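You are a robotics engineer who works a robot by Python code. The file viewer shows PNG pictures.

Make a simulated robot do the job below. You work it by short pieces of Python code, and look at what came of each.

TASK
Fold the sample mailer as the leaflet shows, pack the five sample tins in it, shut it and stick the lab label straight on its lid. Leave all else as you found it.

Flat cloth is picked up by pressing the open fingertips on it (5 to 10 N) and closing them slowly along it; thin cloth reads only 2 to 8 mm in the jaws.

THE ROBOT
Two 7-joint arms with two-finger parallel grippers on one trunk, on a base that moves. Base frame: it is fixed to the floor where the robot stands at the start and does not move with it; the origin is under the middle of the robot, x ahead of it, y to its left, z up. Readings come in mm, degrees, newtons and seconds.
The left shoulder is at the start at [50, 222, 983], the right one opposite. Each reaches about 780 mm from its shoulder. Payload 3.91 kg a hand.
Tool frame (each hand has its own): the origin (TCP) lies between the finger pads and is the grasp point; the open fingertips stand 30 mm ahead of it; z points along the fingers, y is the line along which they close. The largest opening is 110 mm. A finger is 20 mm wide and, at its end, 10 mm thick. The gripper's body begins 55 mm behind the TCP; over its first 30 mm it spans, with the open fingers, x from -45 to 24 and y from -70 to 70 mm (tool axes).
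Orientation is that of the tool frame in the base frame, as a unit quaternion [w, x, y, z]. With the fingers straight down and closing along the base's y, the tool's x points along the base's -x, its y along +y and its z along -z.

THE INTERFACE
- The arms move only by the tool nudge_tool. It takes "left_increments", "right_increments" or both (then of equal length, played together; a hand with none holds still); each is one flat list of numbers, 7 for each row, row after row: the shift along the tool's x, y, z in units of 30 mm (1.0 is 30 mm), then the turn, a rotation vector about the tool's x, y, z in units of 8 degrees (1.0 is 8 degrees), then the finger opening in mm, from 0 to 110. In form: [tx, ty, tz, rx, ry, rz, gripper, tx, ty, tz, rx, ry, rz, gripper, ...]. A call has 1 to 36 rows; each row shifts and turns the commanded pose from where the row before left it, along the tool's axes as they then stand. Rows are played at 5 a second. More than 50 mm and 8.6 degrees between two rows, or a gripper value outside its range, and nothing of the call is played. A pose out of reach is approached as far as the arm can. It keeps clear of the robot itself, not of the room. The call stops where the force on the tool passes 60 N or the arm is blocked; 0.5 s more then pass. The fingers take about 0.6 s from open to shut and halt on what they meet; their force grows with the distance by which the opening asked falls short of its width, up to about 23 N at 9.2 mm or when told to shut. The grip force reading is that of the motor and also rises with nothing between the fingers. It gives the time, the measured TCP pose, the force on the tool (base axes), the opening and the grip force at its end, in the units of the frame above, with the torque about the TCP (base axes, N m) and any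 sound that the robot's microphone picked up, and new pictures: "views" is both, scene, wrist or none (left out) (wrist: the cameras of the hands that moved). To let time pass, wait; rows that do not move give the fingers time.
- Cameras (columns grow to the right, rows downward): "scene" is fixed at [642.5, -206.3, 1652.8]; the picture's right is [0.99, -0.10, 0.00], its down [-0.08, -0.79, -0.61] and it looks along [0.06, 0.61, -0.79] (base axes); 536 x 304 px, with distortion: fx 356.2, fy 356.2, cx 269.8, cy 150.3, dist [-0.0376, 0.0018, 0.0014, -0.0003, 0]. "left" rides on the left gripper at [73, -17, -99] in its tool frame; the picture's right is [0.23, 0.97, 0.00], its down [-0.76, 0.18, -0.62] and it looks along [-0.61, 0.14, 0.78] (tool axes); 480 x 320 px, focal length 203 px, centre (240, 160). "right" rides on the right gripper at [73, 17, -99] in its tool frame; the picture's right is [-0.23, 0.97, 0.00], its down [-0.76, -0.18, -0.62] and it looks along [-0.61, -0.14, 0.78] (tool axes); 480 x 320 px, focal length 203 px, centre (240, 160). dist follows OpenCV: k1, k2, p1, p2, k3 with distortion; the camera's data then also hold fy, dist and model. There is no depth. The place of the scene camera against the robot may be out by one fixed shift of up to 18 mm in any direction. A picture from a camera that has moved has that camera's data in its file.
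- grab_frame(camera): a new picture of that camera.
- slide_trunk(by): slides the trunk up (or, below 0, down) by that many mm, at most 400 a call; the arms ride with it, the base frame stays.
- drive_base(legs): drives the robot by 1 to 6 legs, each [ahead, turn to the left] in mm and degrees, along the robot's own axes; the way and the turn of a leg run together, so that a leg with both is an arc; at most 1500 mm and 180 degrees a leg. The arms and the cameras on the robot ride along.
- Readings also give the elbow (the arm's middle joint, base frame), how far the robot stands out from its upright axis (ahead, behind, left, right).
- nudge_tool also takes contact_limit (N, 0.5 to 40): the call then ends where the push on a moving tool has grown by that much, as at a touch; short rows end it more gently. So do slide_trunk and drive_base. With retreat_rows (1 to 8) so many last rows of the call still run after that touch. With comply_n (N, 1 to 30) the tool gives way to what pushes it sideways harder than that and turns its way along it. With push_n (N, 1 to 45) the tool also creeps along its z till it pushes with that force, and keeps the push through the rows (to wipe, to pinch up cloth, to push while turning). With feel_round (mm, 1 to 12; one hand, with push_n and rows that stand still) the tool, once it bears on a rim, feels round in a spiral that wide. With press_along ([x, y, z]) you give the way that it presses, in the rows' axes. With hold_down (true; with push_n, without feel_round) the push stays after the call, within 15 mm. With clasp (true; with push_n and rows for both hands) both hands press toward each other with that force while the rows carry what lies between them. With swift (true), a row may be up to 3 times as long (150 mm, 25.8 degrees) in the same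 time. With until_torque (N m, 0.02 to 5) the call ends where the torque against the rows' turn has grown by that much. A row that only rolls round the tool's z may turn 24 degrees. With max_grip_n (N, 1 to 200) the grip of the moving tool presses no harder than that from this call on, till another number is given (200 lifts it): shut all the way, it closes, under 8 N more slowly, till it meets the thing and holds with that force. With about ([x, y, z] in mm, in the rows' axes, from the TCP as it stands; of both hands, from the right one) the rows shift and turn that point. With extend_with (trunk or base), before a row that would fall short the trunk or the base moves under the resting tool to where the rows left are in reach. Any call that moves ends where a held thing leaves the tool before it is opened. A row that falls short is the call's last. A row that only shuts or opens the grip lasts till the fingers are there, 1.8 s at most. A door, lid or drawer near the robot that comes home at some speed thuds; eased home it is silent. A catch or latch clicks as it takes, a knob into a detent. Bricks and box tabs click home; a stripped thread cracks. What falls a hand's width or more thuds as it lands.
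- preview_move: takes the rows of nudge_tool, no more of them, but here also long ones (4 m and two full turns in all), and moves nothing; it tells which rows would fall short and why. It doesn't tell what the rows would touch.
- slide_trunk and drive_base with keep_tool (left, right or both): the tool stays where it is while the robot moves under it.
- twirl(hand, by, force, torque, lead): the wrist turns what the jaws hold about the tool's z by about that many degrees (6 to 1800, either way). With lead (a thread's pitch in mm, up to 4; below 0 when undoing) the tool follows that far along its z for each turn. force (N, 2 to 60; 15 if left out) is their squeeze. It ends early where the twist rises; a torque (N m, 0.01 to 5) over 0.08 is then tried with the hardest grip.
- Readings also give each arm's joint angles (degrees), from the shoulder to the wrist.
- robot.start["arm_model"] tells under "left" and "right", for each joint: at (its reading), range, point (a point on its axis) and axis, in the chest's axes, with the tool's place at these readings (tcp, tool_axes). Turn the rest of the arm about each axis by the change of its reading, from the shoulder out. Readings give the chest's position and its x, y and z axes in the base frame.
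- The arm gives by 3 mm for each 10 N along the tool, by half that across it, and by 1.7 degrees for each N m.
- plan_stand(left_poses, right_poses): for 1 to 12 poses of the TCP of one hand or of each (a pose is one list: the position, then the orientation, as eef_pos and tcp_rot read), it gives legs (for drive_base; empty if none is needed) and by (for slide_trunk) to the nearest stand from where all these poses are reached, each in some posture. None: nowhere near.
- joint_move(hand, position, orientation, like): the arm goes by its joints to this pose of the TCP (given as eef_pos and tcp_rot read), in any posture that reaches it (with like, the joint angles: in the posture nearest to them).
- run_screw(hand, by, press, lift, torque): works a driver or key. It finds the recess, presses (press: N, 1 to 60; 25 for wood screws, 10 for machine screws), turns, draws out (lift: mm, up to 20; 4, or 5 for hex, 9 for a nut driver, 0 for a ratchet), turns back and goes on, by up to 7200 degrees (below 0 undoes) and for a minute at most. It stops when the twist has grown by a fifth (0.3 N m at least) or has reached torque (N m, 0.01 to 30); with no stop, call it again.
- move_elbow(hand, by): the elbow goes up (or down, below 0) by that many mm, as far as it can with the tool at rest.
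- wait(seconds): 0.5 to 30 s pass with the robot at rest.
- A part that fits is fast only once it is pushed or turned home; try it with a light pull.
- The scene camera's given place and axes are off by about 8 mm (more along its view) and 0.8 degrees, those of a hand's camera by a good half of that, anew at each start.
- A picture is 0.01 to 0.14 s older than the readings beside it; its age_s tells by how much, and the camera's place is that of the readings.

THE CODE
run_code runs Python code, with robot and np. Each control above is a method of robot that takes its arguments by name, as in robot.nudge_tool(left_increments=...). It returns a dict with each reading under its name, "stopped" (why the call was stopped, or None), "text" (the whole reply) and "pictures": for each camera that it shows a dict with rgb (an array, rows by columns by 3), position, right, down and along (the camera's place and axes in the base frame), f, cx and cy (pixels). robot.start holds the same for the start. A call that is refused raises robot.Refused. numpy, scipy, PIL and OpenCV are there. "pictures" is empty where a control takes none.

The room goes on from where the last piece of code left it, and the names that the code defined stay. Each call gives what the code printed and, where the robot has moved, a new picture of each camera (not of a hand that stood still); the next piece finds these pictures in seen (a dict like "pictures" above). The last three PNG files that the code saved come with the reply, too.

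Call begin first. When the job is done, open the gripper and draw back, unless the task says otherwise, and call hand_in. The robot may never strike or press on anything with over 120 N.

Request:
begin()

```text
The code runs in /workdir/runs/start0.
t: 0.0
left_eef_pos: [329.5, 344.5, 1078.4]
left_tcp_rot: [0.0, 0.0, 1.0, 0.0]
left_ft_force: [-0.2, 0.0, -0.8]
left_wrist_torque: [0.03, -0.01, 0.0]
left_width: 109.8
left_grip_force: 0.1
left_joint angles: [-1.7, 129.7, 28.5, 97.1, 134.4, -105.1, 24.3]
left_elbow: [70.0, 446.2, 1182.7]
right_eef_pos: [464.7, 10.3, 1045.0]
right_tcp_rot: [0.001, 0.001, 1.0, 0.0]
right_ft_force: [-1.1, 1.0, 0.1]
right_wrist_torque: [0.03, -0.02, -0.02]
right_width: 110.0
right_grip_force: 0.1
right_joint angles: [114.2, 0.3, -75.5, 54.5, -77.3, 115.2, -119.8]
right_elbow: [321.5, -204.6, 1105.8]
trunk travel left (down, up): [-225.0, 257.0]
robot x, y, heading: [2.0, -0.9, 0.2]
stands out: [512.0, 293.0, 518.0, 293.0]
chest position: [0.7, -0.8, 982.6]
chest axes: [[1.0, 0.0, 0.0], [0.0, 1.0, 0.0], [0.0, 0.0, 1.0]]
at 0 s; pictures: scene, right, left
```

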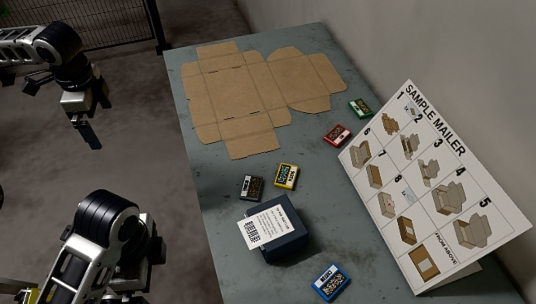

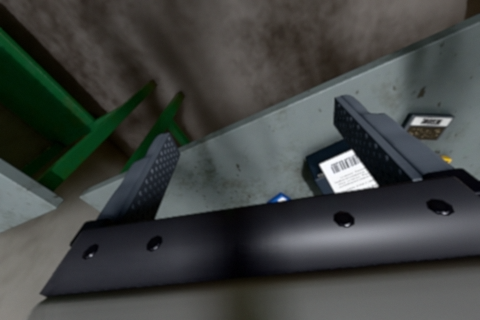

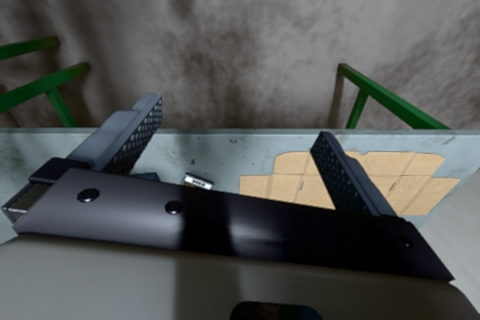

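```python
from PIL import Image
import os, json
s=robot.start
print(s.keys())
for k,v in s['pictures'].items():
    print(k,{a:(b if a!='rgb' else b.shape) for a,b in v.items()})
print(s['arm_model'])
im=Image.fromarray(s['pictures']['scene']['rgb'])
im.crop((320,60,536,304)).resize((216*5,244*5),Image.LANCZOS).save('a.png')
im.crop((160,20,380,180)).resize((220*5,160*5),Image.LANCZOS).save('b.png')
print(os.listdir('.'))
```

```text
dict_keys(['stopped', 'text', 't', 'left_eef_pos', 'left_tcp_rot', 'left_ft_force', 'left_wrist_torque', 'left_width', 'left_grip_force', 'left_joint angles', 'left_elbow', 'right_eef_pos', 'right_tcp_rot', 'right_ft_force', 'right_wrist_torque', 'right_width', 'right_grip_force', 'right_joint angles', 'right_elbow', 'trunk travel left (down, up)', 'robot x, y, heading', 'stands out', 'chest position', 'chest axes', 'pictures', 'arm_model'])
scene {'position': array([ 642.5, -206.3, 1652.8]), 'right': array([ 0.9948, -0.1017,  0.    ]), 'down': array([-0.0805, -0.7875, -0.611 ]), 'along': array([ 0.0621,  0.6078, -0.7916]), 'f': 356.2, 'cx': 269.8, 'cy': 150.3, 'fy': 356.2, 'dist': array([-0.0376,  0.0018,  0.0014, -0.0003,  0.    ]), 'model': 'radial', 'age_s': 0.062, 'rgb': (304, 536, 3)}
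right {'position': array([ 391.7,   28.3, 1144.5]), 'right': array([2.285e-01, 9.736e-01, 4.000e-04]), 'down': array([ 0.7602, -0.1787,  0.6245]), 'along': array([ 0.6081, -0.1425, -0.7809]), 'f': 202.9, 'cx': 240.0, 'cy': 160.0, 'age_s': 0.047, 'rgb': (320, 480, 3)}
left {'position': array([ 256. ,  328. , 1178.4]), 'right': array([-0.2271,  0.9738,  0.001 ]), 'down': array([0.7619, 0.1771, 0.623 ]), 'along': array([ 0.6066,  0.1423, -0.7822]), 'f': 202.9, 'cx': 240.0, 'cy': 160.0, 'age_s': 0.033, 'rgb': (320, 480, 3)}
{'left': {'at': [-1.65, 129.71, 28.53, 97.07, 134.42, -105.1, 24.31], 'range': [[-66.0, 170.0], [-23.0, 147.0], [-147.0, 147.0], [2.0, 144.0], [-164.0, 164.0], [-115.0, 115.0], [-172.0, 172.0]], 'point': [[50.0, 157.8, 0.0], [50.0, 222.2, 0.0], [51.6, 290.9, 57.0], [73.3, 445.1, 196.9], [156.9, 423.0, 234.4], [329.2, 345.1, 285.5], [329.2, 345.1, 230.5]], 'axis': [[0.0, -1.0, 0.0], [0.9996, 0.0, -0.0289], [-0.0184, -0.7693, -0.6387], [0.4579, 0.5614, -0.6894], [-0.8798, 0.3975, -0.2607], [-0.4117, -0.9113, -0.0002], [-0.0001, -0.0001, 1.0]], 'slides': [False, False, False, False, False, False, False], 'tcp': [329.2, 345.1, 95.5], 'tool_axes': [[-1.0, 0.0, -0.0001], [0.0, 1.0, 0.0001], [0.0001, 0.0001, -1.0]]}, 'right': {'at': [114.18, 0.26, -75.48, 54.46, -77.27, 115.16, -119.83], 'range': [[-66.0, 170.0], [-23.0, 147.0], [-147.0, 147.0], [2.0, 144.0], [-164.0, 164.0], [-115.0, 115.0], [-172.0, 172.0]], 'point': [[50.0, -157.8, 0.0], [50.0, -222.2, 0.0], [131.4, -222.7, 36.6], [319.5, -204.2, 126.5], [377.0, -143.2, 169.7], [465.1, 10.5, 253.1], [465.1, 10.6, 198.1]], 'axis': [[0.0, -1.0, 0.0], [0.4096, 0.0, -0.9123], [0.9123, -0.0046, 0.4096], [-0.3975, -0.2506, 0.8827], [0.45, 0.7851, 0.4256], [-0.8676, 0.4972, 0.0001], [0.0002, 0.0005, -1.0]], 'slides':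 [False, False, False, False, False, False, False], 'tcp': [465.1, 10.6, 63.1], 'tool_axes': [[-1.0, -0.0001, -0.0002], [-0.0001, 1.0, 0.0005], [0.0002, 0.0005, -1.0]]}}
['now.json', '.link', '.new', 'a.png', '.mark', '.shown', 'printed.txt', 'pics', 'b.png']
at 0 s; pictures: a.png, b.png
```

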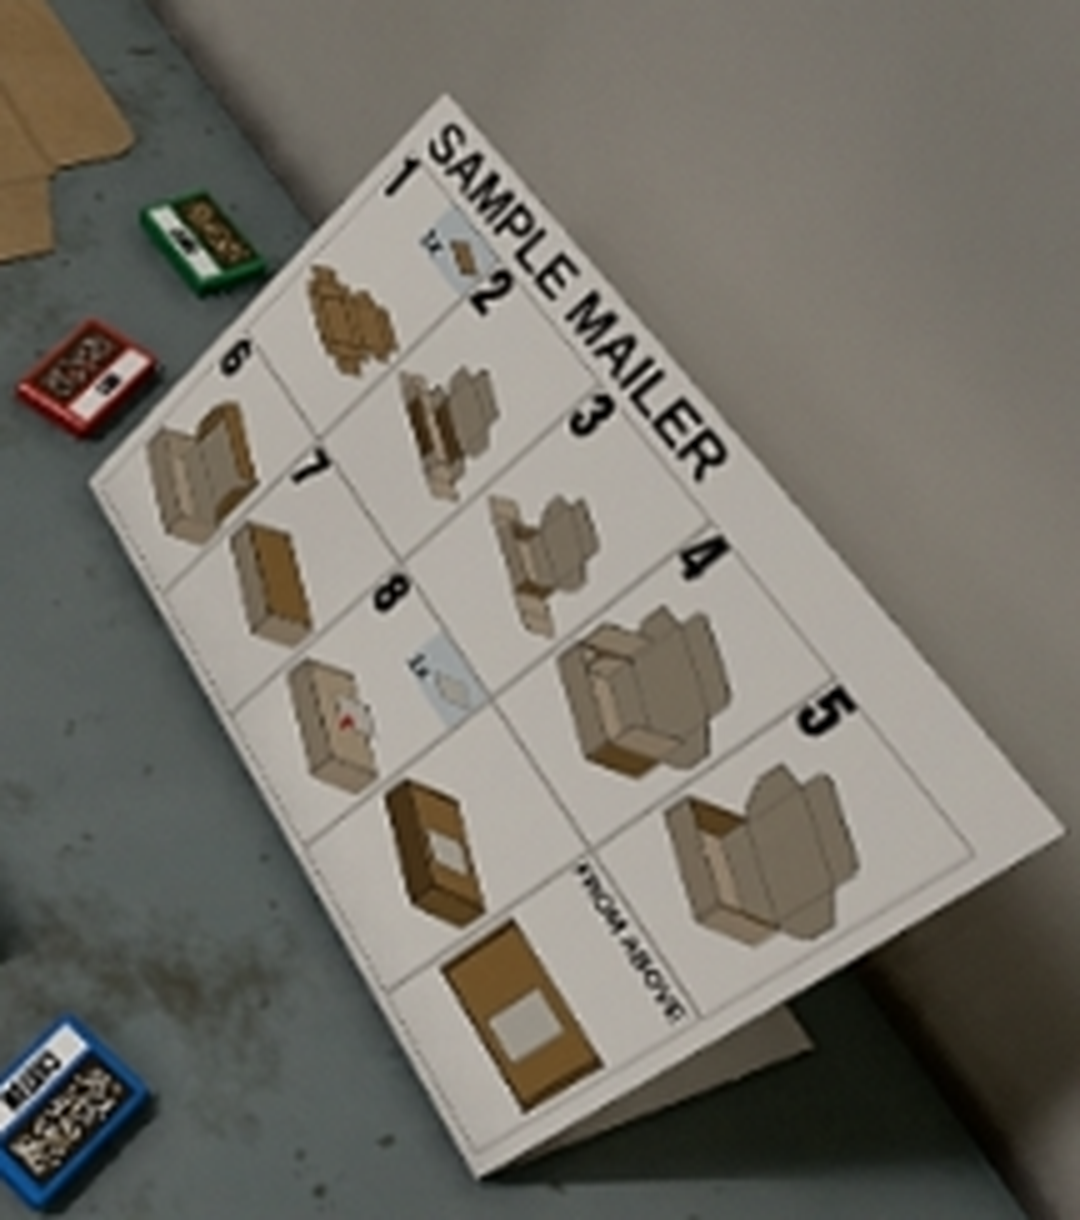

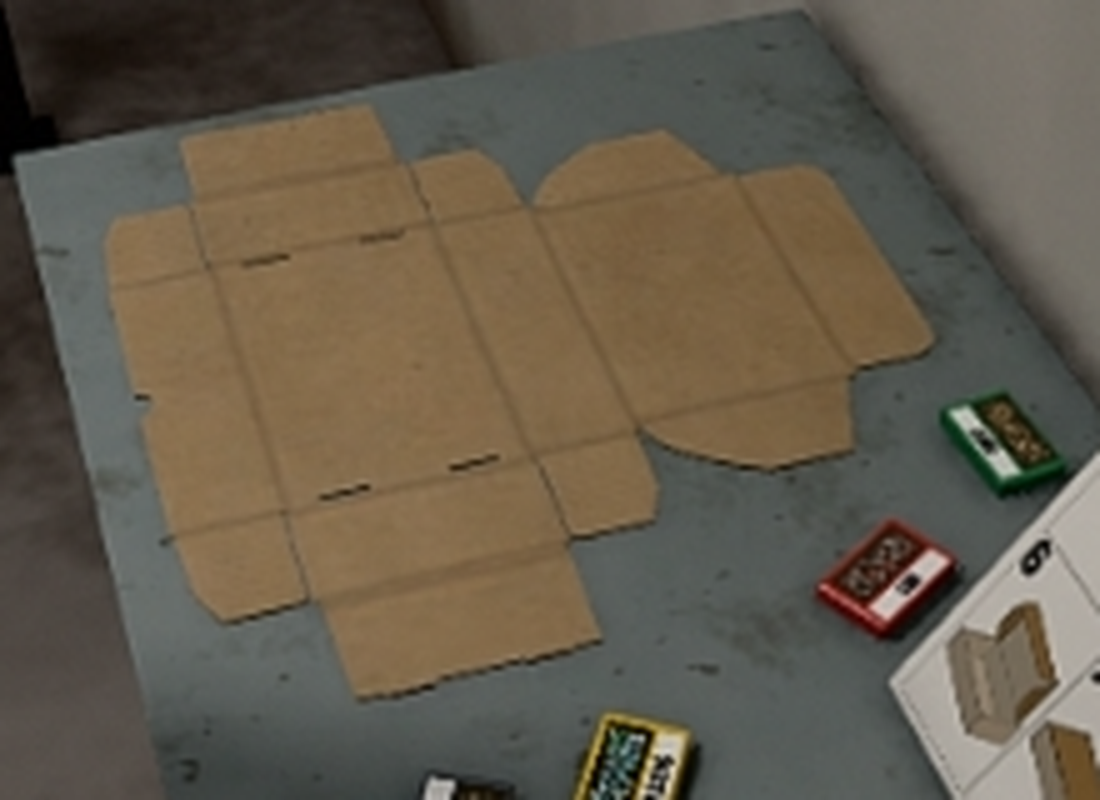

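```python
import time, cv2
helpers = r'''
import numpy as np, cv2, time
from PIL import Image, ImageDraw
from scipy.spatial.transform import Rotation as Rot, Slerp
np.set_printoptions(precision=1, suppress=True, linewidth=160)
def q2R(q): return Rot.from_quat([q[1],q[2],q[3],q[0]]).as_matrix()
def R2q(R):
    q=Rot.from_matrix(R).as_quat(); return [float(q[3]),float(q[0]),float(q[1]),float(q[2])]
def ray(c,u,v):
    x=(u-c['cx'])/c['f']; y=(v-c['cy'])/c.get('fy',c['f'])
    if 'dist' in c:
        K=np.array([[c['f'],0,c['cx']],[0,c['fy'],c['cy']],[0,0,1]])
        x,y=cv2.undistortPoints(np.array([[[u,v]]],float),K,np.array(c['dist']))[0,0]
    d=np.array(c['along'])+x*np.array(c['right'])+y*np.array(c['down'])
    return np.array(c['position'],float), d/np.linalg.norm(d)
def onz(c,u,v,z):
    o,d=ray(c,u,v); return o+d*(z-o[2])/d[2]
def onplane(c,u,v,p,n):
    o,d=ray(c,u,v); n=np.array(n,float); return o+d*np.dot(np.array(p)-o,n)/np.dot(d,n)
def proj(c,P):
    P=np.atleast_2d(np.array(P,float))-c['position']
    X=np.stack([P@c['right'],P@c['down'],P@c['along']],1)
    x=X[:,0]/X[:,2]; y=X[:,1]/X[:,2]
    if 'dist' in c:
        k1,k2,p1,p2,k3=c['dist']; r2=x*x+y*y; f=1+k1*r2+k2*r2**2+k3*r2**3
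        x,y=x*f+2*p1*x*y+p2*(r2+2*x*x), y*f+p1*(r2+2*y*y)+2*p2*x*y
    return np.stack([c['cx']+c['f']*x, c['cy']+c.get('fy',c['f'])*y],1)
def tri(obs):
    A=np.zeros((3,3));b=np.zeros(3);rs=[]
    for c,u,v in obs:
        o,d=ray(c,u,v);M=np.eye(3)-np.outer(d,d);A+=M;b+=M@o;rs.append((o,M))
    p=np.linalg.solve(A,b)
    return p,[round(float(np.linalg.norm(M@(p-o))),1) for o,M in rs]
def crop(c,box,s,name,grid=None):
    im=Image.fromarray(c['rgb']).crop(box); im=im.resize((int(im.width*s),int(im.height*s)),Image.BICUBIC)
    if grid:
        d=ImageDraw.Draw(im)
        for u in range((box[0]//grid+1)*grid,box[2],grid):
            x=(u+.5-box[0])*s; d.line([(x,0),(x,8)],fill=(255,255,0)); d.text((x+2,8),str(u),fill=(255,255,0))
        for v in range((box[1]//grid+1)*grid,box[3],grid):
            y=(v+.5-box[1])*s; d.line([(0,y),(8,y)],fill=(255,255,0)); d.text((10,y-5),str(v),fill=(255,255,0))
    im.save(name); return im
'''
open('h.py','w').write(helpers); exec(helpers)
S0=s['pictures']['scene'];L0=s['pictures']['left'];R0=s['pictures']['right']
crop(L0,(160,120,480,230),4,'a.png',20)
crop(R0,(260,90,480,220),5,'b.png',20)
crop(S0,(210,150,370,304),6,'c.png',20)
```

```text
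at 0 s; pictures: a.png, b.png, c.png
```

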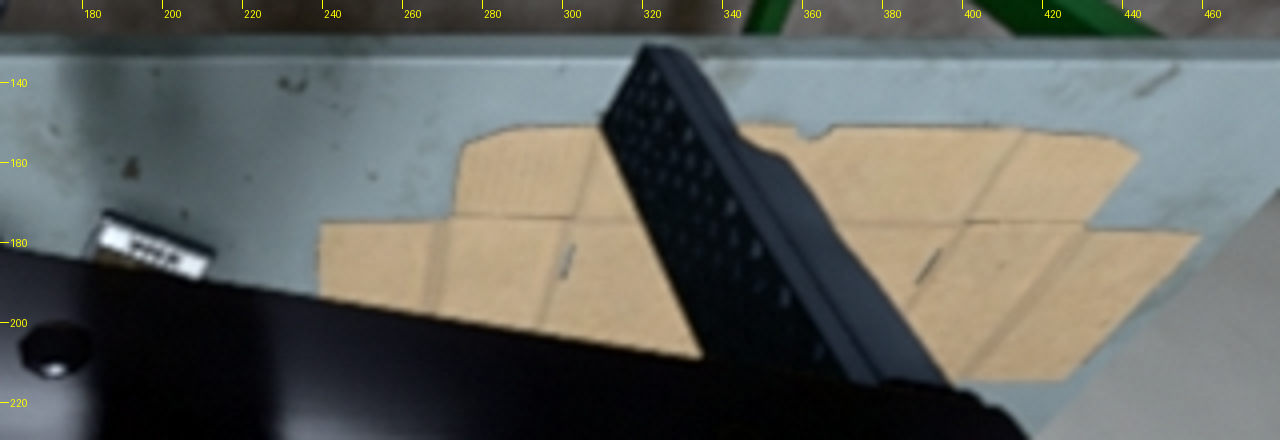

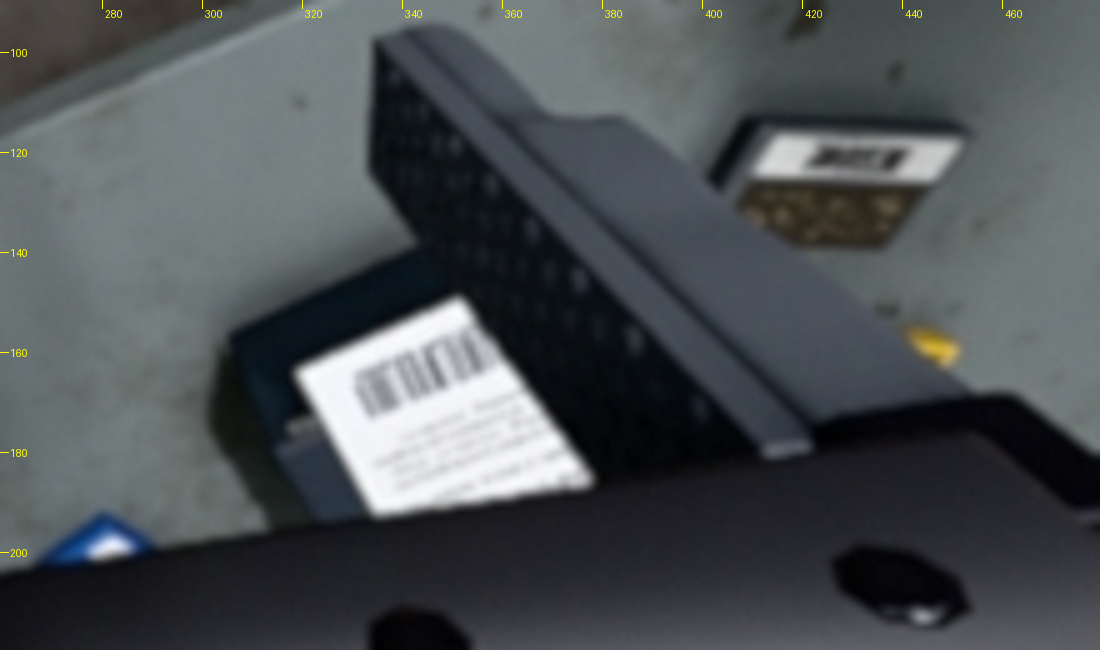

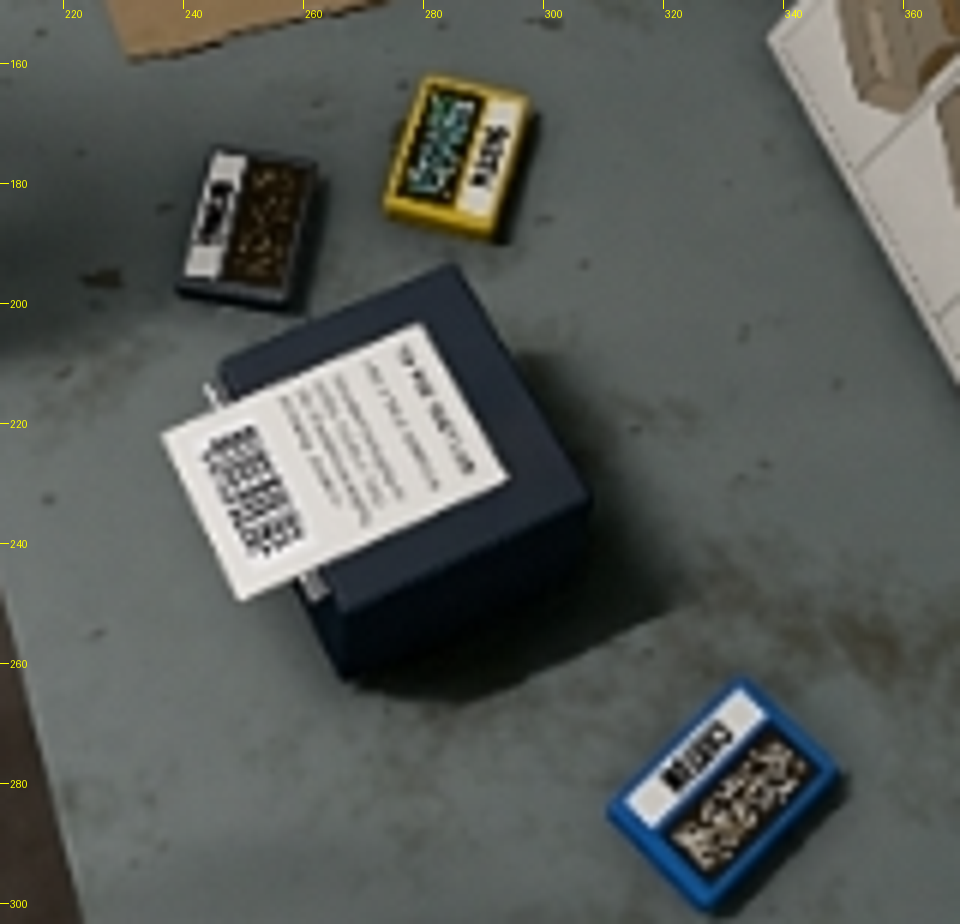

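```python
def b(u,v): return (160+u/5-.5,20+v/5-.5)
p,e=tri([(S0,*b(358,700)),(L0,239.5,175.5)]);print(p,e)
p,e=tri([(S0,*b(181,140)),(L0,460,178)]);print(p,e)
p,e=tri([(S0,*b(148,405)),(L0,362.5,154)]);print(p,e)
print('label',tri([(S0,236,221.5),(R0,352,149)]),tri([(S0,249.5,249.5),(R0,318.5,163.5)]))
for z in (720,740,760):
  print(z)
  for n,uv in dict(fl=(110,288),fr=(172,540),bfl=(207,266),bfr=(287,512),bbl=(433,225),bbr=(537,455),lidl=(532,208),lidr=(637,428),tl=(738,177),tr=(855,370),tt=(935,345),r1=(358,700),r2=(602,640),l1=(181,140),l2=(372,104),tabFL=(14,157),tabBL=(805,10)).items():
    print(n,onz(S0,*b(*uv),z),end='; ')
  print()
```

```text
[590.5 408.7 814.6] [5.6, 5.6]
[476.5 961.3 808. ] [7.2, 7.2]
[461.7 664.4 815.8] [5.9, 5.9]
label (array([602.8, 160.6, 901.1]), [10.2, 10.2]) (array([628.8, 106.2, 887.6]), [0.8, 0.8])
720
fl [405.7 909.3 720. ]; fr [462.6 636.9 720. ]; bfl [481.7 927.7 720. ]; bfr [542.8 654.9 720. ]; bbl [664.5 959.7 720. ]; bbr [723.8 692.2 720. ]; lidl [746.9 973.2 720. ]; lidr [799.5 712.1 720. ]; tl [922.6 996.7 720. ]; tr [971.8 756.8 720. ]; tt [1038.8  778.   720. ]; r1 [586.9 485.2 720. ]; r2 [750.3 518.2 720. ]; l1 [ 456.3 1096.4  720. ]; l2 [ 621.4 1130.5  720. ]; tabFL [ 315.1 1088.4  720. ]; tabBL [1026.2 1236.5  720. ]; 
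740
fl [410.8 885.3 740. ]; fr [466.5 618.8 740. ]; bfl [485.2 903.4 740. ]; bfr [545.  636.5 740. ]; bbl [664.  934.7 740. ]; bbr [722. 673. 740.]; lidl [744.7 947.9 740. ]; lidr [796.1 692.4 740. ]; tl [916.6 970.9 740. ]; tr [964.7 736.1 740. ]; tt [1030.3  756.9  740. ]; r1 [588.1 470.4 740. ]; r2 [748.  502.7 740. ]; l1 [ 460.3 1068.5  740. ]; l2 [ 621.8 1101.8  740. ]; tabFL [ 322.1 1060.7  740. ]; tabBL [1017.9 1205.5  740. ]; 
760
fl [415.8 861.4 760. ]; fr [470.3 600.7 760. ]; bfl [488.6 879.1 760. ]; bfr [547.1 618.  760. ]; bbl [663.6 909.7 760. ]; bbr [720.3 653.7 760. ]; lidl [742.4 922.6 760. ]; lidr [792.7 672.7 760. ]; tl [910.6 945.1 760. ]; tr [957.7 715.5 760. ]; tt [1021.8  735.8  760. ]; r1 [589.3 455.5 760. ]; r2 [745.7 487.1 760. ]; l1 [ 464.3 1040.5  760. ]; l2 [ 622.3 1073.1  760. ]; tabFL [ 329.1 1032.9  760. ]; tabBL [1009.7 1174.6  760. ];
at 0 s; pictures: none, as the robot has not moved
```

```python
z=812
for n,uv in dict(fl=(110,288),fr=(172,540),bfl=(207,266),bfr=(287,512),bbl=(433,225),bbr=(537,455),lidl=(532,208),lidr=(637,428),tl=(738,177),tr=(855,370),tt=(935,345),r1=(358,700),r2=(602,640),l1=(181,140),l2=(372,104),tabFL=(14,157),tabBL=(805,10)).items():
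    print(n,onz(S0,*b(*uv),z),end='; ')
print(onz(S0,222,303,z))
h2=r'''
def ortho(c,z,x0,x1,y0,y1,s,name=None,T=None,grid=50):
    # top view: picture up = +x, picture left = +y (in frame T if given)
    W=int((y1-y0)*s);H=int((x1-x0)*s)
    yy,xx=np.meshgrid(y1-(np.arange(W)+.5)/s, x1-(np.arange(H)+.5)/s)
    P=np.stack([xx.ravel(),yy.ravel(),np.full(xx.size,float(z))],1)
    if T is not None: P=P@T[:3,:3].T+T[:3,3]
    uv=proj(c,P).astype(np.float32)
    bad=((P-c['position'])@c['along'])<1; uv[bad]=-100
    out=cv2.remap(c['rgb'],uv[:,0].reshape(H,W),uv[:,1].reshape(H,W),cv2.INTER_CUBIC)
    im=Image.fromarray(out)
    if grid:
        d=ImageDraw.Draw(im,'RGBA')
        for x in range(int(np.ceil(x0/grid))*grid,int(x1)+1,grid):
            v=(x1-x)*s; d.line([(0,v),(W,v)],fill=(0,255,255,70)); d.text((2,v),str(x),fill=(255,255,0))
        for y in range(int(np.ceil(y0/grid))*grid,int(y1)+1,grid):
            u=(y1-y)*s; d.line([(u,0),(u,H)],fill=(0,255,255,70)); d.text((u+2,2),str(y),fill=(255,255,0))
    if name: im.save(name)
    return im
'''
open('h.py','a').write(h2); exec(h2)
ortho(S0,812,200,1300,-200,1200,0.9,'a.png',grid=100)
```

```text
fl [429.  799.2 812. ]; fr [480.3 553.7 812. ]; bfl [497.6 815.9 812. ]; bfr [552.6 570.  812. ]; bbl [662.3 844.7 812. ]; bbr [715.7 603.6 812. ]; lidl [736.6 856.8 812. ]; lidr [784.  621.5 812. ]; tl [895.  878.1 812. ]; tr [939.3 661.8 812. ]; tt [999.7 681.  812. ]; r1 [592.4 417.  812. ]; r2 [739.7 446.8 812. ]; l1 [474.7 967.9 812. ]; l2 [623.5 998.6 812. ]; tabFL [347.4 960.7 812. ]; tabBL [ 988.3 1094.2  812. ]; [557.3  18.5 812. ]
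at 0 s; pictures: a.png
```

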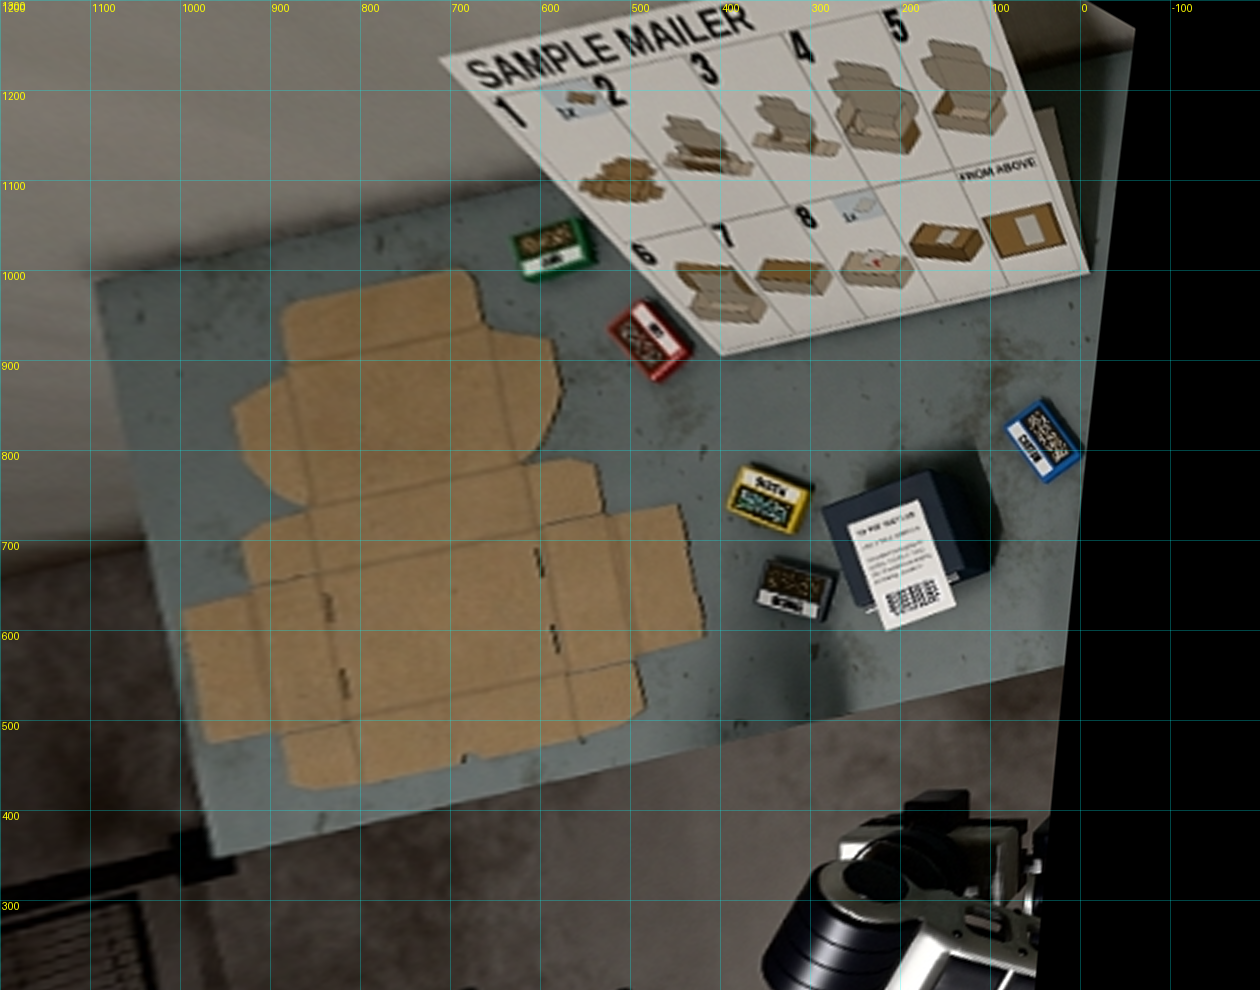

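```python
h3=r'''
TH=np.radians(12.4)
RW=np.array([[np.cos(TH),-np.sin(TH),0],[np.sin(TH),np.cos(TH),0],[0,0,1]])
TW=np.eye(4);TW[:3,:3]=RW
def w2b(p): return RW@np.array(p,float)
def b2w(p): return RW.T@np.array(p,float)
def cw(c):
    d=dict(c)
    for k in ('position','right','down','along'): d[k]=RW.T@np.array(c[k],float)
    return d
def upd(r):
    global ST
    ST.update({k:v for k,v in r.items() if k not in('pictures',)})
    return r
def pose(h):
    return b2w(ST[h+'_eef_pos']), RW.T@q2R(ST[h+'_tcp_rot'])
def ori(z,y=None,x=None):
    z=np.array(z,float);z/=np.linalg.norm(z)
    if y is not None:
        y=np.array(y,float);y=y-z*(y@z);y/=np.linalg.norm(y);x=np.cross(y,z)
    else:
        x=np.array(x,float);x=x-z*(x@z);x/=np.linalg.norm(x);y=np.cross(z,x)
    return np.stack([x,y,z],1)
def rot(ax,deg): 
    ax=np.array(ax,float); return Rot.from_rotvec(ax/np.linalg.norm(ax)*np.radians(deg)).as_matrix()
DOWN=ori([0,0,-1],y=[0,1,0])
def show(r=None,hs=('left','right')):
    if r is not None:
        extra=[l for l in r['text'].split('\n') if not l.startswith(('left_','right_','t:','trunk travel','robot x','stands out','chest'))]
        print('t',r.get('t'),'| stopped:',r['stopped'],'|',' / '.join(extra))
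    for h in hs:
        p,R=pose(h)
        print(' ',h[0].upper(),'p',p,'z',np.round(R[:,2],2).tolist(),'y',np.round(R[:,1],2).tolist(),'F',b2w(ST[h+'_ft_force']),'w',ST[h+'_width'],'g',ST[h+'_grip_force'],'q',np.round(ST[h+'_joint angles']).astype(int).tolist(),'el',np.round(b2w(ST[h+'_elbow'])))
def interp(p0,R0,g0,wps,step,ang):
    out=[]
    for (p,R,g) in wps:
        p=p0 if p is None else np.array(p,float); R=R0 if R is None else R; g=g0 if g is None else g
        rv=Rot.from_matrix(R0.T@R).as_rotvec()
        n=max(1,int(np.ceil(max(np.linalg.norm(p-p0)/step,np.degrees(np.linalg.norm(rv))/ang)-1e-6)))
        for i in range(1,n+1):
            out.append((p0+(p-p0)*i/n,R0@Rot.from_rotvec(rv*i/n).as_matrix(),g))
        p0,R0,g0=p,R,g
    return out
def torows(p0,R0,ps):
    rows=[]
    for p,R,g in ps:
        rows+=list(R0.T@(p-p0)/30)+list(np.degrees(Rot.from_matrix(R0.T@R).as_rotvec())/8)+[float(g)]
        p0,R0=p,R
    return [float(x) for x in rows]
def look(cam):
    r=robot.grab_frame(camera=cam); upd(r); return cw(r['pictures'][cam])
'''
open('h.py','a').write(h3); exec(h3)
ST={}; upd(robot.start); GR={'left':110,'right':110}
show()
def prev(h,wps,step=40,ang=8):
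    p0,R0=pose(h); ps=interp(p0,R0,GR[h],wps,step,ang)
    return robot.preview_move(**{h+'_increments':torows(p0,R0,ps)})['text']
p,R=pose('left')
R2=rot([0,1,0],55)@R
print(prev('left',[(p+[60,0,-30],R2,None)]))
print(look('scene').keys())
```

```text
L p [ 395.8  265.7 1078.4] z [0.0, 0.0, -1.0] y [0.21, 0.98, 0.0] F [-0.2  0.  -0.8] w 109.8 g 0.1 q [-2, 130, 28, 97, 134, -105, 24] el [ 164.  421. 1183.]
  R p [ 456.1  -89.7 1045. ] z [0.0, -0.0, -1.0] y [0.22, 0.98, 0.0] F [-0.9  1.2  0.1] w 110.0 g 0.1 q [114, 0, -76, 54, -77, 115, -120] el [ 270. -269. 1106.]
left hand would fall short: row 4, 5, 6, 7 (row 4: joint 2, 6 at its end (1 is at the shoulder); short by 6.0 mm and 6.0 degrees; the last pose is in reach with the trunk moved by 150.0 mm; with extend_with the robot looks for a place from which the rows are in reach)
dict_keys(['position', 'right', 'down', 'along', 'f', 'cx', 'cy', 'fy', 'dist', 'model', 'age_s', 'rgb'])
at 0 s; pictures: scene
```

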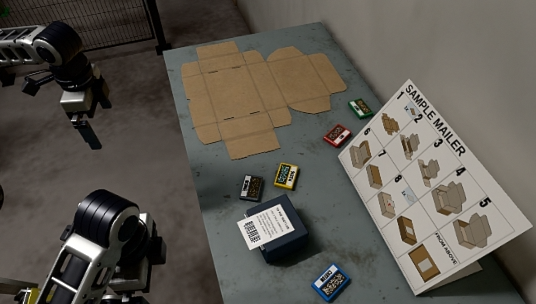

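```python
h4=r'''
from scipy.optimize import least_squares
AM=robot.start['arm_model']
def _rod(a,t):
    K=np.array([[0,-a[2],a[1]],[a[2],0,-a[0]],[-a[1],a[0],0]]); return np.eye(3)+np.sin(t)*K+(1-np.cos(t))*K@K
_AM={h:dict(at=np.array(AM[h]['at']),pt=np.array(AM[h]['point']),ax=np.array([np.array(a)/np.linalg.norm(a) for a in AM[h]['axis']]),tcp=np.array(AM[h]['tcp']),R=np.array(AM[h]['tool_axes']).T,rng=np.array(AM[h]['range'])) for h in('left','right')}
def fk(h,q,jac=False):
    m=_AM[h];R=np.eye(3);t=np.zeros(3);pts=[];axs=[]
    for i in range(7):
        pts.append(R@m['pt'][i]+t);axs.append(R@m['ax'][i])
        Ri=_rod(m['ax'][i],np.radians(q[i]-m['at'][i]))
        t=t+R@(m['pt'][i]-Ri@m['pt'][i]);R=R@Ri
    p=R@m['tcp']+t
    if jac:
        J=np.array([np.r_[np.cross(a,p-o),a] for a,o in zip(axs,pts)]).T
        return p,R@m['R'],np.array(pts),J
    return p,R@m['R'],np.array(pts)
def chest():
    return b2w(ST['chest position']), RW.T@np.array(ST['chest axes']).T
def ik1(h,p,R,q0,iters=60,center=0.15):
    m=_AM[h];q=np.array(q0,float);lo=m['rng'][:,0]+1;hi=m['rng'][:,1]-1
    for it in range(iters):
        pp,RR,pts,J=fk(h,q,True)
        e=np.r_[(p-pp)/300,Rot.from_matrix(R@RR.T).as_rotvec()]
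        J[:3]/=300
        Jp=J.T@np.linalg.inv(J@J.T+1e-3*np.eye(6))
        dq=Jp@e
        if center and it<iters-12:
            g=np.exp(-(q-lo)/15)-np.exp(-(hi-q)/15)
            dq+=(np.eye(7)-np.linalg.pinv(J)@J)@g*center*4
        n=np.abs(dq).max()
        if n>0.35: dq*=0.35/n
        q=np.clip(q+np.degrees(dq),lo,hi)
    pp,RR,pts=fk(h,q)
    err=np.linalg.norm(p-pp)+3*np.degrees(np.linalg.norm(Rot.from_matrix(R@RR.T).as_rotvec()))
    return q,err,float(np.minimum(q-m['rng'][:,0],m['rng'][:,1]-q).min()),pts
def iks(h,p,R,ch=None,n=14,seed=0):
    cp,cR=chest() if ch is None else ch
    pl=cR.T@(np.array(p,float)-cp);Rl=cR.T@R
    rs=np.random.RandomState(seed);m=_AM[h];out=[]
    for i in range(n):
        q0=m['rng'][:,0]+(m['rng'][:,1]-m['rng'][:,0])*(0.15+0.7*rs.rand(7))
        q,err,mar,pts=ik1(h,pl,Rl,q0)
        if err<3 and all(np.abs(q-o[0]).max()>25 for o in out): out.append((q,mar,cR@pts[3]+cp))
    return sorted(out,key=lambda o:-o[1])
def pik(h,p,R,ch=None,n=14):
    o=iks(h,p,R,ch,n)
    if not o: print(h,'no ik')
    for q,mar,el in o[:4]: print(h[0],np.round(q).astype(int),'margin',round(mar),'elbow',np.round(el))
    return o
def jm(h,p,R,like=None):
    kw=dict(hand=h,position=[float(x) for x in w2b(p)],orientation=R2q(RW@R))
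    if like is not None: kw['like']=[float(x) for x in like]
    r=upd(robot.joint_move(**kw)); show(r,(h,)); return r
'''
open('h.py','a').write(h4); exec(h4)
for h in('left','right'):
    print(fk(h,np.zeros(7))[0],fk(h,np.zeros(7))[2], fk(h,np.zeros(7))[1])
t0=time.time()
ch=(np.array([200,560,1180.]),np.eye(3))
for yaw in (0,90,180,270):
    print(yaw); pik('left',[720,640,850],rot([0,0,1],yaw)@DOWN,ch)
print(time.time()-t0)
```

```text
[  49.9  222.  -775.6] [[  50.   157.8    0. ]
 [  50.   222.2    0. ]
 [  49.9  222.2  -89.3]
 [  70.   222.1 -297.7]
 [  50.   222.1 -389.8]
 [  50.   222.1 -585.6]
 [  50.   222.1 -640.6]] [[-1. -0. -0.]
 [-0.  1. -0.]
 [ 0. -0. -1.]]
[  49.9 -222.4 -775.5] [[  50.  -157.8    0. ]
 [  50.  -222.2    0. ]
 [  50.  -222.3  -89.3]
 [  70.1 -222.2 -297.6]
 [  50.1 -222.2 -389.7]
 [  50.  -222.2 -585.5]
 [  50.  -222.3 -640.5]] [[-1.  0.  0.]
 [ 0.  1. -0.]
 [-0. -0. -1.]]
0
l [ 77  16 -97  67  83 -76  52] margin 39 elbow [ 534.  848. 1114.]
l [  78   16  -98   67  -97   75 -128] margin 39 elbow [ 534.  847. 1116.]
l [ 62  15 -70  67  61 -90  47] margin 25 elbow [ 512.  840. 1051.]
90
l [ 77  17 -97  67 -98  76 -38] margin 39 elbow [ 533.  848. 1113.]
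l [ 68  16 -81  67  70 -84 140] margin 31 elbow [ 522.  847. 1075.]
180
l [  77   16  -97   67   83  -76 -128] margin 39 elbow [ 534.  848. 1114.]
l [ 77  17 -96  67 -98  76  52] margin 39 elbow [ 533.  848. 1112.]
270
l [ 73  17 -89  67  77 -80 -39] margin 35 elbow [ 528.  849. 1095.]
l [  75   17  -92   67 -101   78  142] margin 30 elbow [ 530.  848. 1102.]
2.5206193923950195
at 0 s; pictures: none, as the robot has not moved
```

```python
r=upd(robot.slide_trunk(by=150)); show(r)
r=upd(robot.drive_base(legs=[[0,12.2]])); show(r); print(ST['robot x, y, heading'],ST['stands out'],chest())
Rb=rot([0,1,0],58)@DOWN
o=pik('left',[400,200,1000],Rb)
o2=pik('right',[430,-200,1150],DOWN)
```

```text
t 2.4 | stopped: None | 
  L p [ 396.4  267.5 1228. ] z [0.0, 0.0, -1.0] y [0.21, 0.98, 0.0] F [ 0.2 -0.  -0.2] w 109.8 g 0.0 q [-2, 130, 28, 97, 134, -105, 24] el [ 166.  416. 1328.]
  R p [ 456.3  -90.2 1195.9] z [0.0, -0.0, -1.0] y [0.22, 0.98, 0.0] F [ 0.7  0.4 -0.1] w 110.0 g 0.1 q [114, 0, -75, 54, -77, 115, -120] el [ 271. -267. 1261.]
t 3.9 | stopped: None | 
  L p [ 330.4  343.7 1229.2] z [0.0, -0.0, -1.0] y [0.0, 1.0, -0.0] F [ 0.2  0.1 -0.3] w 109.8 g 0.0 q [-2, 130, 28, 97, 134, -105, 24] el [  74.  444. 1332.]
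  R p [ 465.3    8.3 1196.4] z [0.0, 0.0, -1.0] y [0.01, 1.0, 0.0] F [ 0.7 -0.4 -0.6] w 110.0 g 0.0 q [114, 0, -75, 54, -77, 115, -120] el [ 320. -207. 1260.]
[1.7, 1.2, 11.9] [512.0, 293.0, 518.0, 293.0] (array([  -0.7,   -0.9, 1133.5]), array([[ 1.,  0., -0.],
       [-0.,  1.,  0.],
       [ 0., -0.,  1.]]))
left no ik
r [ 132   40 -109   92  -58   98 -131] margin 17 elbow [ 230. -402. 1289.]
r [ 132   40 -109   92  121  -98   49] margin 17 elbow [ 231. -402. 1288.]
r [-42 142  61  92 126 -93  45] margin 5 elbow [ 218. -393. 1311.]
at 4 s; pictures: scene, right, left
```

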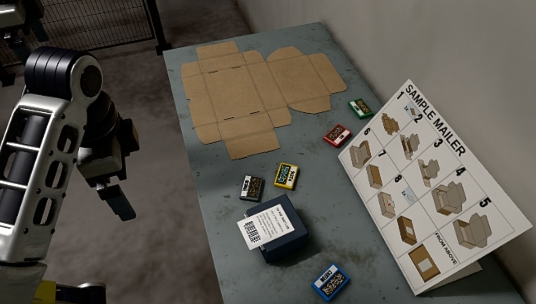

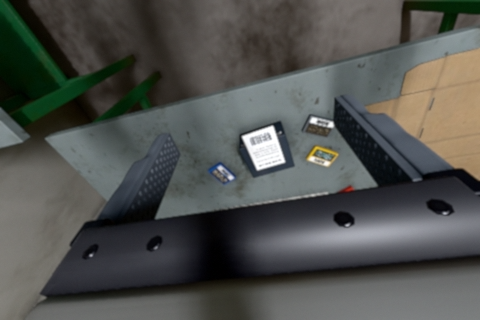

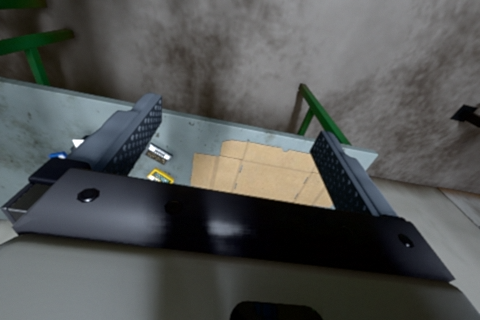

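```python
Rb=rot([0,0,1],180)@DOWN
o=pik('left',[430,230,1050],Rb)
o2=pik('right',[450,-200,1100],DOWN)
jm('right',[450,-200,1100],DOWN,o2[0][0])
jm('left',[430,230,1050],Rb,o[0][0])
c=look('left'); c2=look('right'); look('scene');
```

```text
l [ 119   51 -108  103  -71   91   50] margin 24 elbow [ 231.  439. 1228.]
l [ 118   51 -106  103  108  -92 -129] margin 23 elbow [ 233.  440. 1222.]
l [-43 136  48 103 -60  79  45] margin 11 elbow [ 215.  417. 1287.]
r [ 124   41 -108   93  -64   94 -131] margin 21 elbow [ 248. -404. 1262.]
r [ 124   41 -108   93  115  -94   49] margin 21 elbow [ 248. -404. 1261.]
r [-47 142  59  93 123 -87  45] margin 5 elbow [ 235. -392. 1294.]
t 5.8 | stopped: None | 
  R p [ 450.1 -200.2 1100.1] z [0.0, 0.0, -1.0] y [0.0, 1.0, 0.0] F [ 0.2  0.3 -0.4] w 110.0 g 0.0 q [124, 41, -108, 93, -64, 94, -131] el [ 249. -406. 1260.]
t 11.4 | stopped: None | 
  L p [ 429.5  230.4 1050.5] z [0.0, -0.0, -1.0] y [0.0, -1.0, 0.0] F [-0.1  0.2  0. ] w 109.8 g 0.1 q [117, 52, -104, 104, -72, 93, 51] el [ 234.  443. 1221.]
at 11 s; pictures: scene, right, left
```

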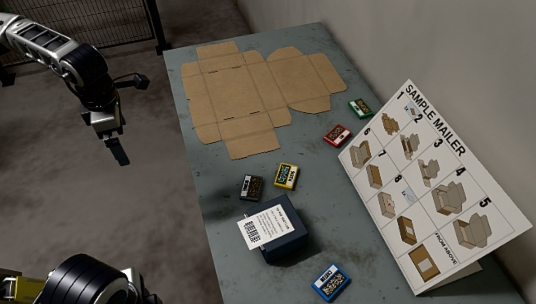

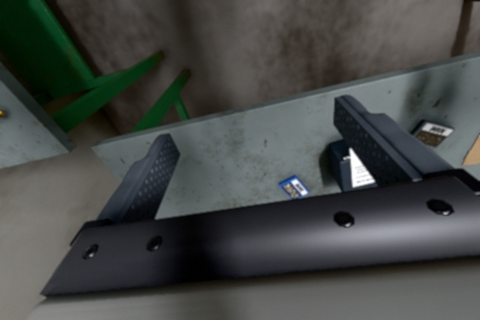

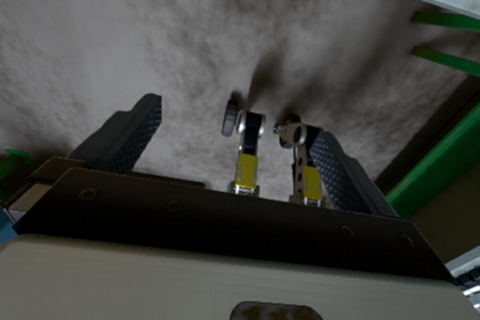

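```python
h5=r'''
PIC={}
def _pics(r):
    for k,c in r['pictures'].items(): PIC[k]=cw(c)
def mv(h,wps,step=35,ang=7,quiet=False,start=None,tail=0,**kw):
    """wps: list of (p,R,g) in the table frame, None keeps."""
    p0,R0=pose(h) if start is None else start
    ps=interp(p0,R0,GR[h],wps,step,ang)
    ps+= [ps[-1]]*tail
    while ps:
        part,ps=ps[:36],ps[36:]
        r=upd(robot.nudge_tool(**{h+'_increments':torows(p0,R0,part)},**kw)); _pics(r)
        p0,R0,GR[h]=part[-1]
        if r['stopped']: break
    if not quiet or r['stopped']: show(r,(h,))
    return r
def mv2(wl,wr,step=35,ang=7,quiet=False,**kw):
    """equal-length waypoint lists, played in step"""
    st={h:pose(h)+(GR[h],) for h in('left','right')}; cur=dict(st); P={'left':[],'right':[]}
    for a,b in zip(wl,wr):
        seg={}
        for h,w in(('left',a),('right',b)):
            w=tuple(cur[h][i] if w[i] is None else w[i] for i in range(3)); w=(np.array(w[0],float),w[1],w[2]); seg[h]=w
        n=max(len(interp(*cur[h],[seg[h]],step,ang)) for h in seg)
        for h in seg:
            p0,R0,_=cur[h];p,R,g=seg[h];rv=Rot.from_matrix(R0.T@R).as_rotvec()
            P[h]+=[(p0+(p-p0)*i/n,R0@Rot.from_rotvec(rv*i/n).as_matrix(),g) for i in range(1,n+1)]
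            cur[h]=seg[h]
    cur=dict(st)
    for k in range(0,len(P['left']),36):
        args={}
        for h in P:
            part=P[h][k:k+36]; args[h+'_increments']=torows(cur[h][0],cur[h][1],part); cur[h]=part[-1]; GR[h]=part[-1][2]
        r=upd(robot.nudge_tool(**args,**kw)); _pics(r)
        if r['stopped']: break
    if not quiet or r['stopped']: show(r)
    return r
'''
open('h.py','a').write(h5); exec(h5)
p,R=pose('left')
mv('left',[([380,230,1040],rot([0,0,1],25)@rot([0,1,0],22)@R,None)])
c=look('left')
im=(np.clip(c['rgb']/255.*2.0,0,1)**0.8*255).astype(np.uint8)
Image.fromarray(im).resize((960,640),Image.BICUBIC).save('a.png')
print(ST['stands out'])
```

```text
t 12.9 | stopped: None | left joints allow a turn about the tool's z of: [250.0, -110.0]
  L p [ 379.6  230.5 1040.1] z [-0.34, -0.16, -0.93] y [0.42, -0.91, -0.0] F [ 0.7 -0.2  0.4] w 109.8 g 0.1 q [114, 54, -106, 101, -55, 99, 72] el [ 228.  451. 1204.]
[501.0, 293.0, 520.0, 473.0]
at 13 s; pictures: scene, left, a.png
```

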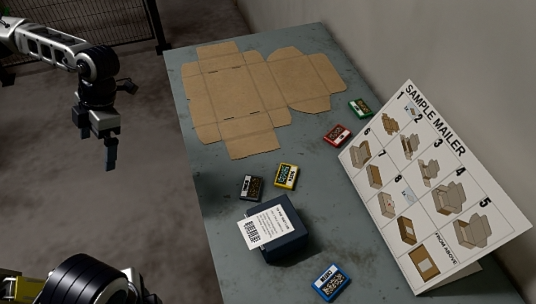

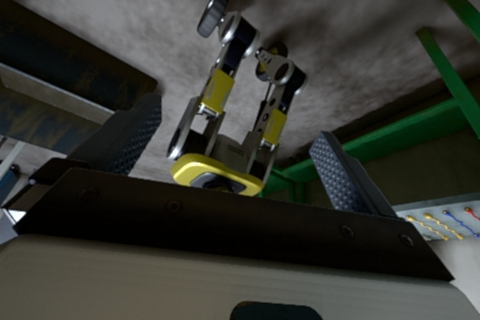

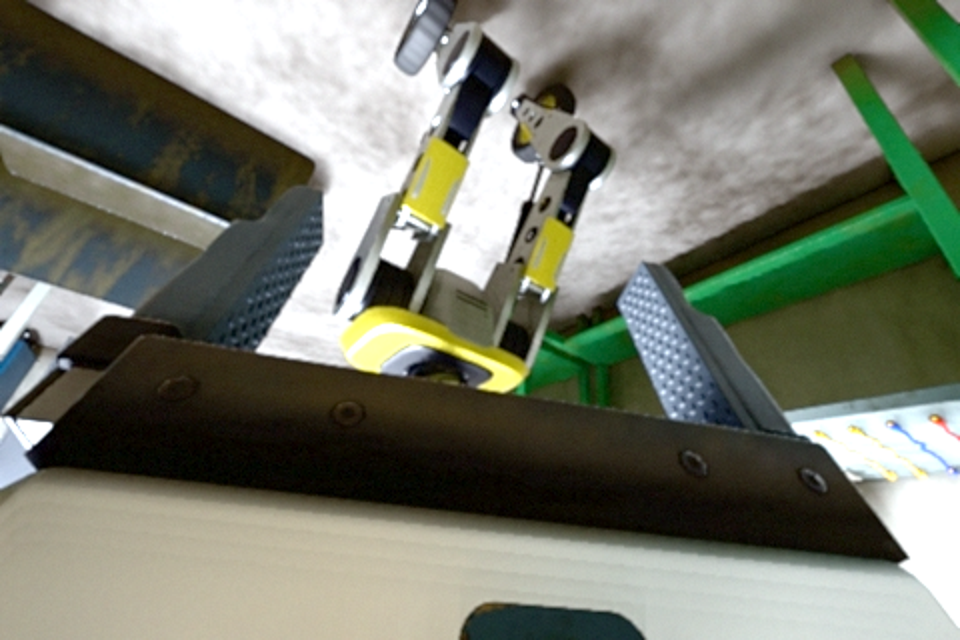

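```python
cA=c
p,R=pose('left')
mv('left',[([300,360,1030],rot([0,0,1],55)@rot([0,1,0],22)@Rb,None)])
cB=look('left')
im=(np.clip(cB['rgb']/255.*2.0,0,1)**0.8*255).astype(np.uint8)
Image.fromarray(im).resize((960,640),Image.BICUBIC).save('a.png')
```

```text
t 14.4 | stopped: None | left joints allow a turn about the tool's z of: [250.0, -80.0]
  L p [ 299.2  362.1 1032.3] z [-0.21, -0.31, -0.93] y [0.82, -0.57, 0.0] F [ 0.5 -0.7  0.6] w 109.8 g 0.1 q [119, 89, -105, 113, -61, 105, 86] el [  77.  518. 1142.]
at 14 s; pictures: scene, left, a.png
```

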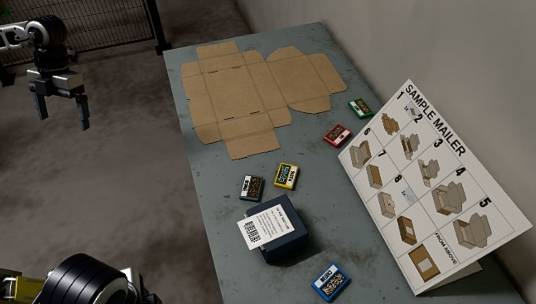

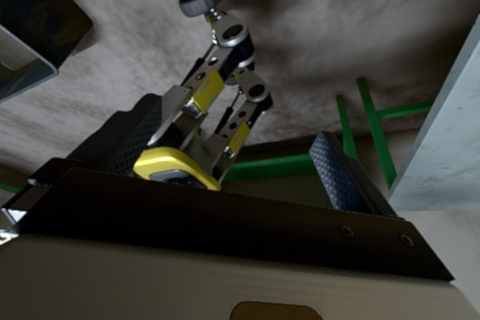

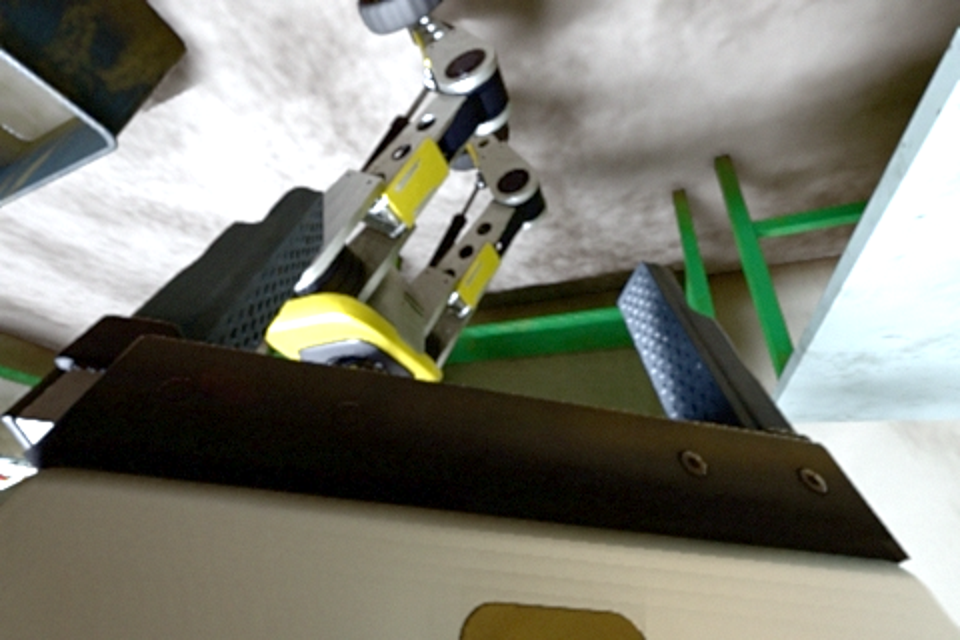

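```python
print('L knee',tri([(cA,455/2,52/2),(cB,465/2,64/2)]))
print('R knee',tri([(cA,562/2,143/2),(cB,513/2,181/2)]))
print('hip front left',tri([(cA,378/2,308/2),(cB,345/2,296/2)]))
print('hip front right',tri([(cA,528/2,375/2),(cB,441/2,376/2)]))
print('thigh L yellow low',tri([(cA,436/2,138/2),(cB,430/2,140/2)]))
print('legs',onz(cB,723/2,157/2,0),onz(cB,679/2,191/2,0), 'obst',onz(cB,185/2,48/2,0),onz(cA,315/2,170/2,0), tri([(cB,185/2,48/2),(cA,315/2,170/2)]))
L0w=cw(L0); print(onz(L0w,342,66,0),onz(L0w,85,66,0))
S0w=cw(S0)
print(onz(S0w,160,53,0))
```

```text
L knee (array([142.9, 164.4, 442.3]), [1.0, 1.0])
R knee (array([140.5, -75.3, 442.2]), [0.2, 0.2])
hip front left (array([ 13.9, 142.8, 838.2]), [1.1, 1.1])
hip front right (array([  -0.5, -137.7,  833.6]), [6.6, 6.6])
thigh L yellow low (array([ 92.3, 145.1, 577.7]), [0.7, 0.7])
legs [ 631.4 -548.6    0. ] [ 511.  -648.4    0. ] obst [-682.4  259.7    0. ] [-708.  245.    0.] (array([-704.7,  250.8,   -9.9]), [11.2, 11.2])
[600.4 823.6   0. ] [ 617.8 -569.7    0. ]
[ 489.3 2005.5    0. ]
at 14 s; pictures: none, as the robot has not moved
```

```python
bl=onz(S0w,337.5,156,812);br=onz(S0w,415.3,295,812);print(bl,br)
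tl=onplane(S0w,408.7,78.3,bl,[0,1,0]);tr=onplane(S0w,532.5,226,br,[0,1,0]);print(tl,tr)
mv('left',[([400,260,1100],Rb,None)],quiet=True)
r=upd(robot.drive_base(legs=[[280,0]])); show(r); print(chest()[0],ST['robot x, y, heading'])
```

```text
[969.3 194.3 812. ] [ 972.1 -224.7  812. ]
[1120.9  194.3 1069.9] [1123.5 -224.7 1068.4]
t 18.7 | stopped: None | 
  L p [ 677.6  252.1 1095.3] z [-0.0, 0.0, -1.0] y [-0.01, -1.0, -0.0] F [1.3 0.2 0.6] w 109.8 g 0.0 q [123, 57, -102, 107, -69, 100, 50] el [ 482.  456. 1228.]
  R p [ 724.6 -205.  1099.8] z [0.0, 0.0, -1.0] y [0.01, 1.0, 0.0] F [ 0.3 -0.2  0. ] w 110.0 g 0.0 q [124, 41, -108, 93, -64, 94, -131] el [ 520. -408. 1261.]
[ 275.3   -2.7 1133. ] [266.2, 56.6, 11.6]
at 19 s; pictures: scene, right, left
```

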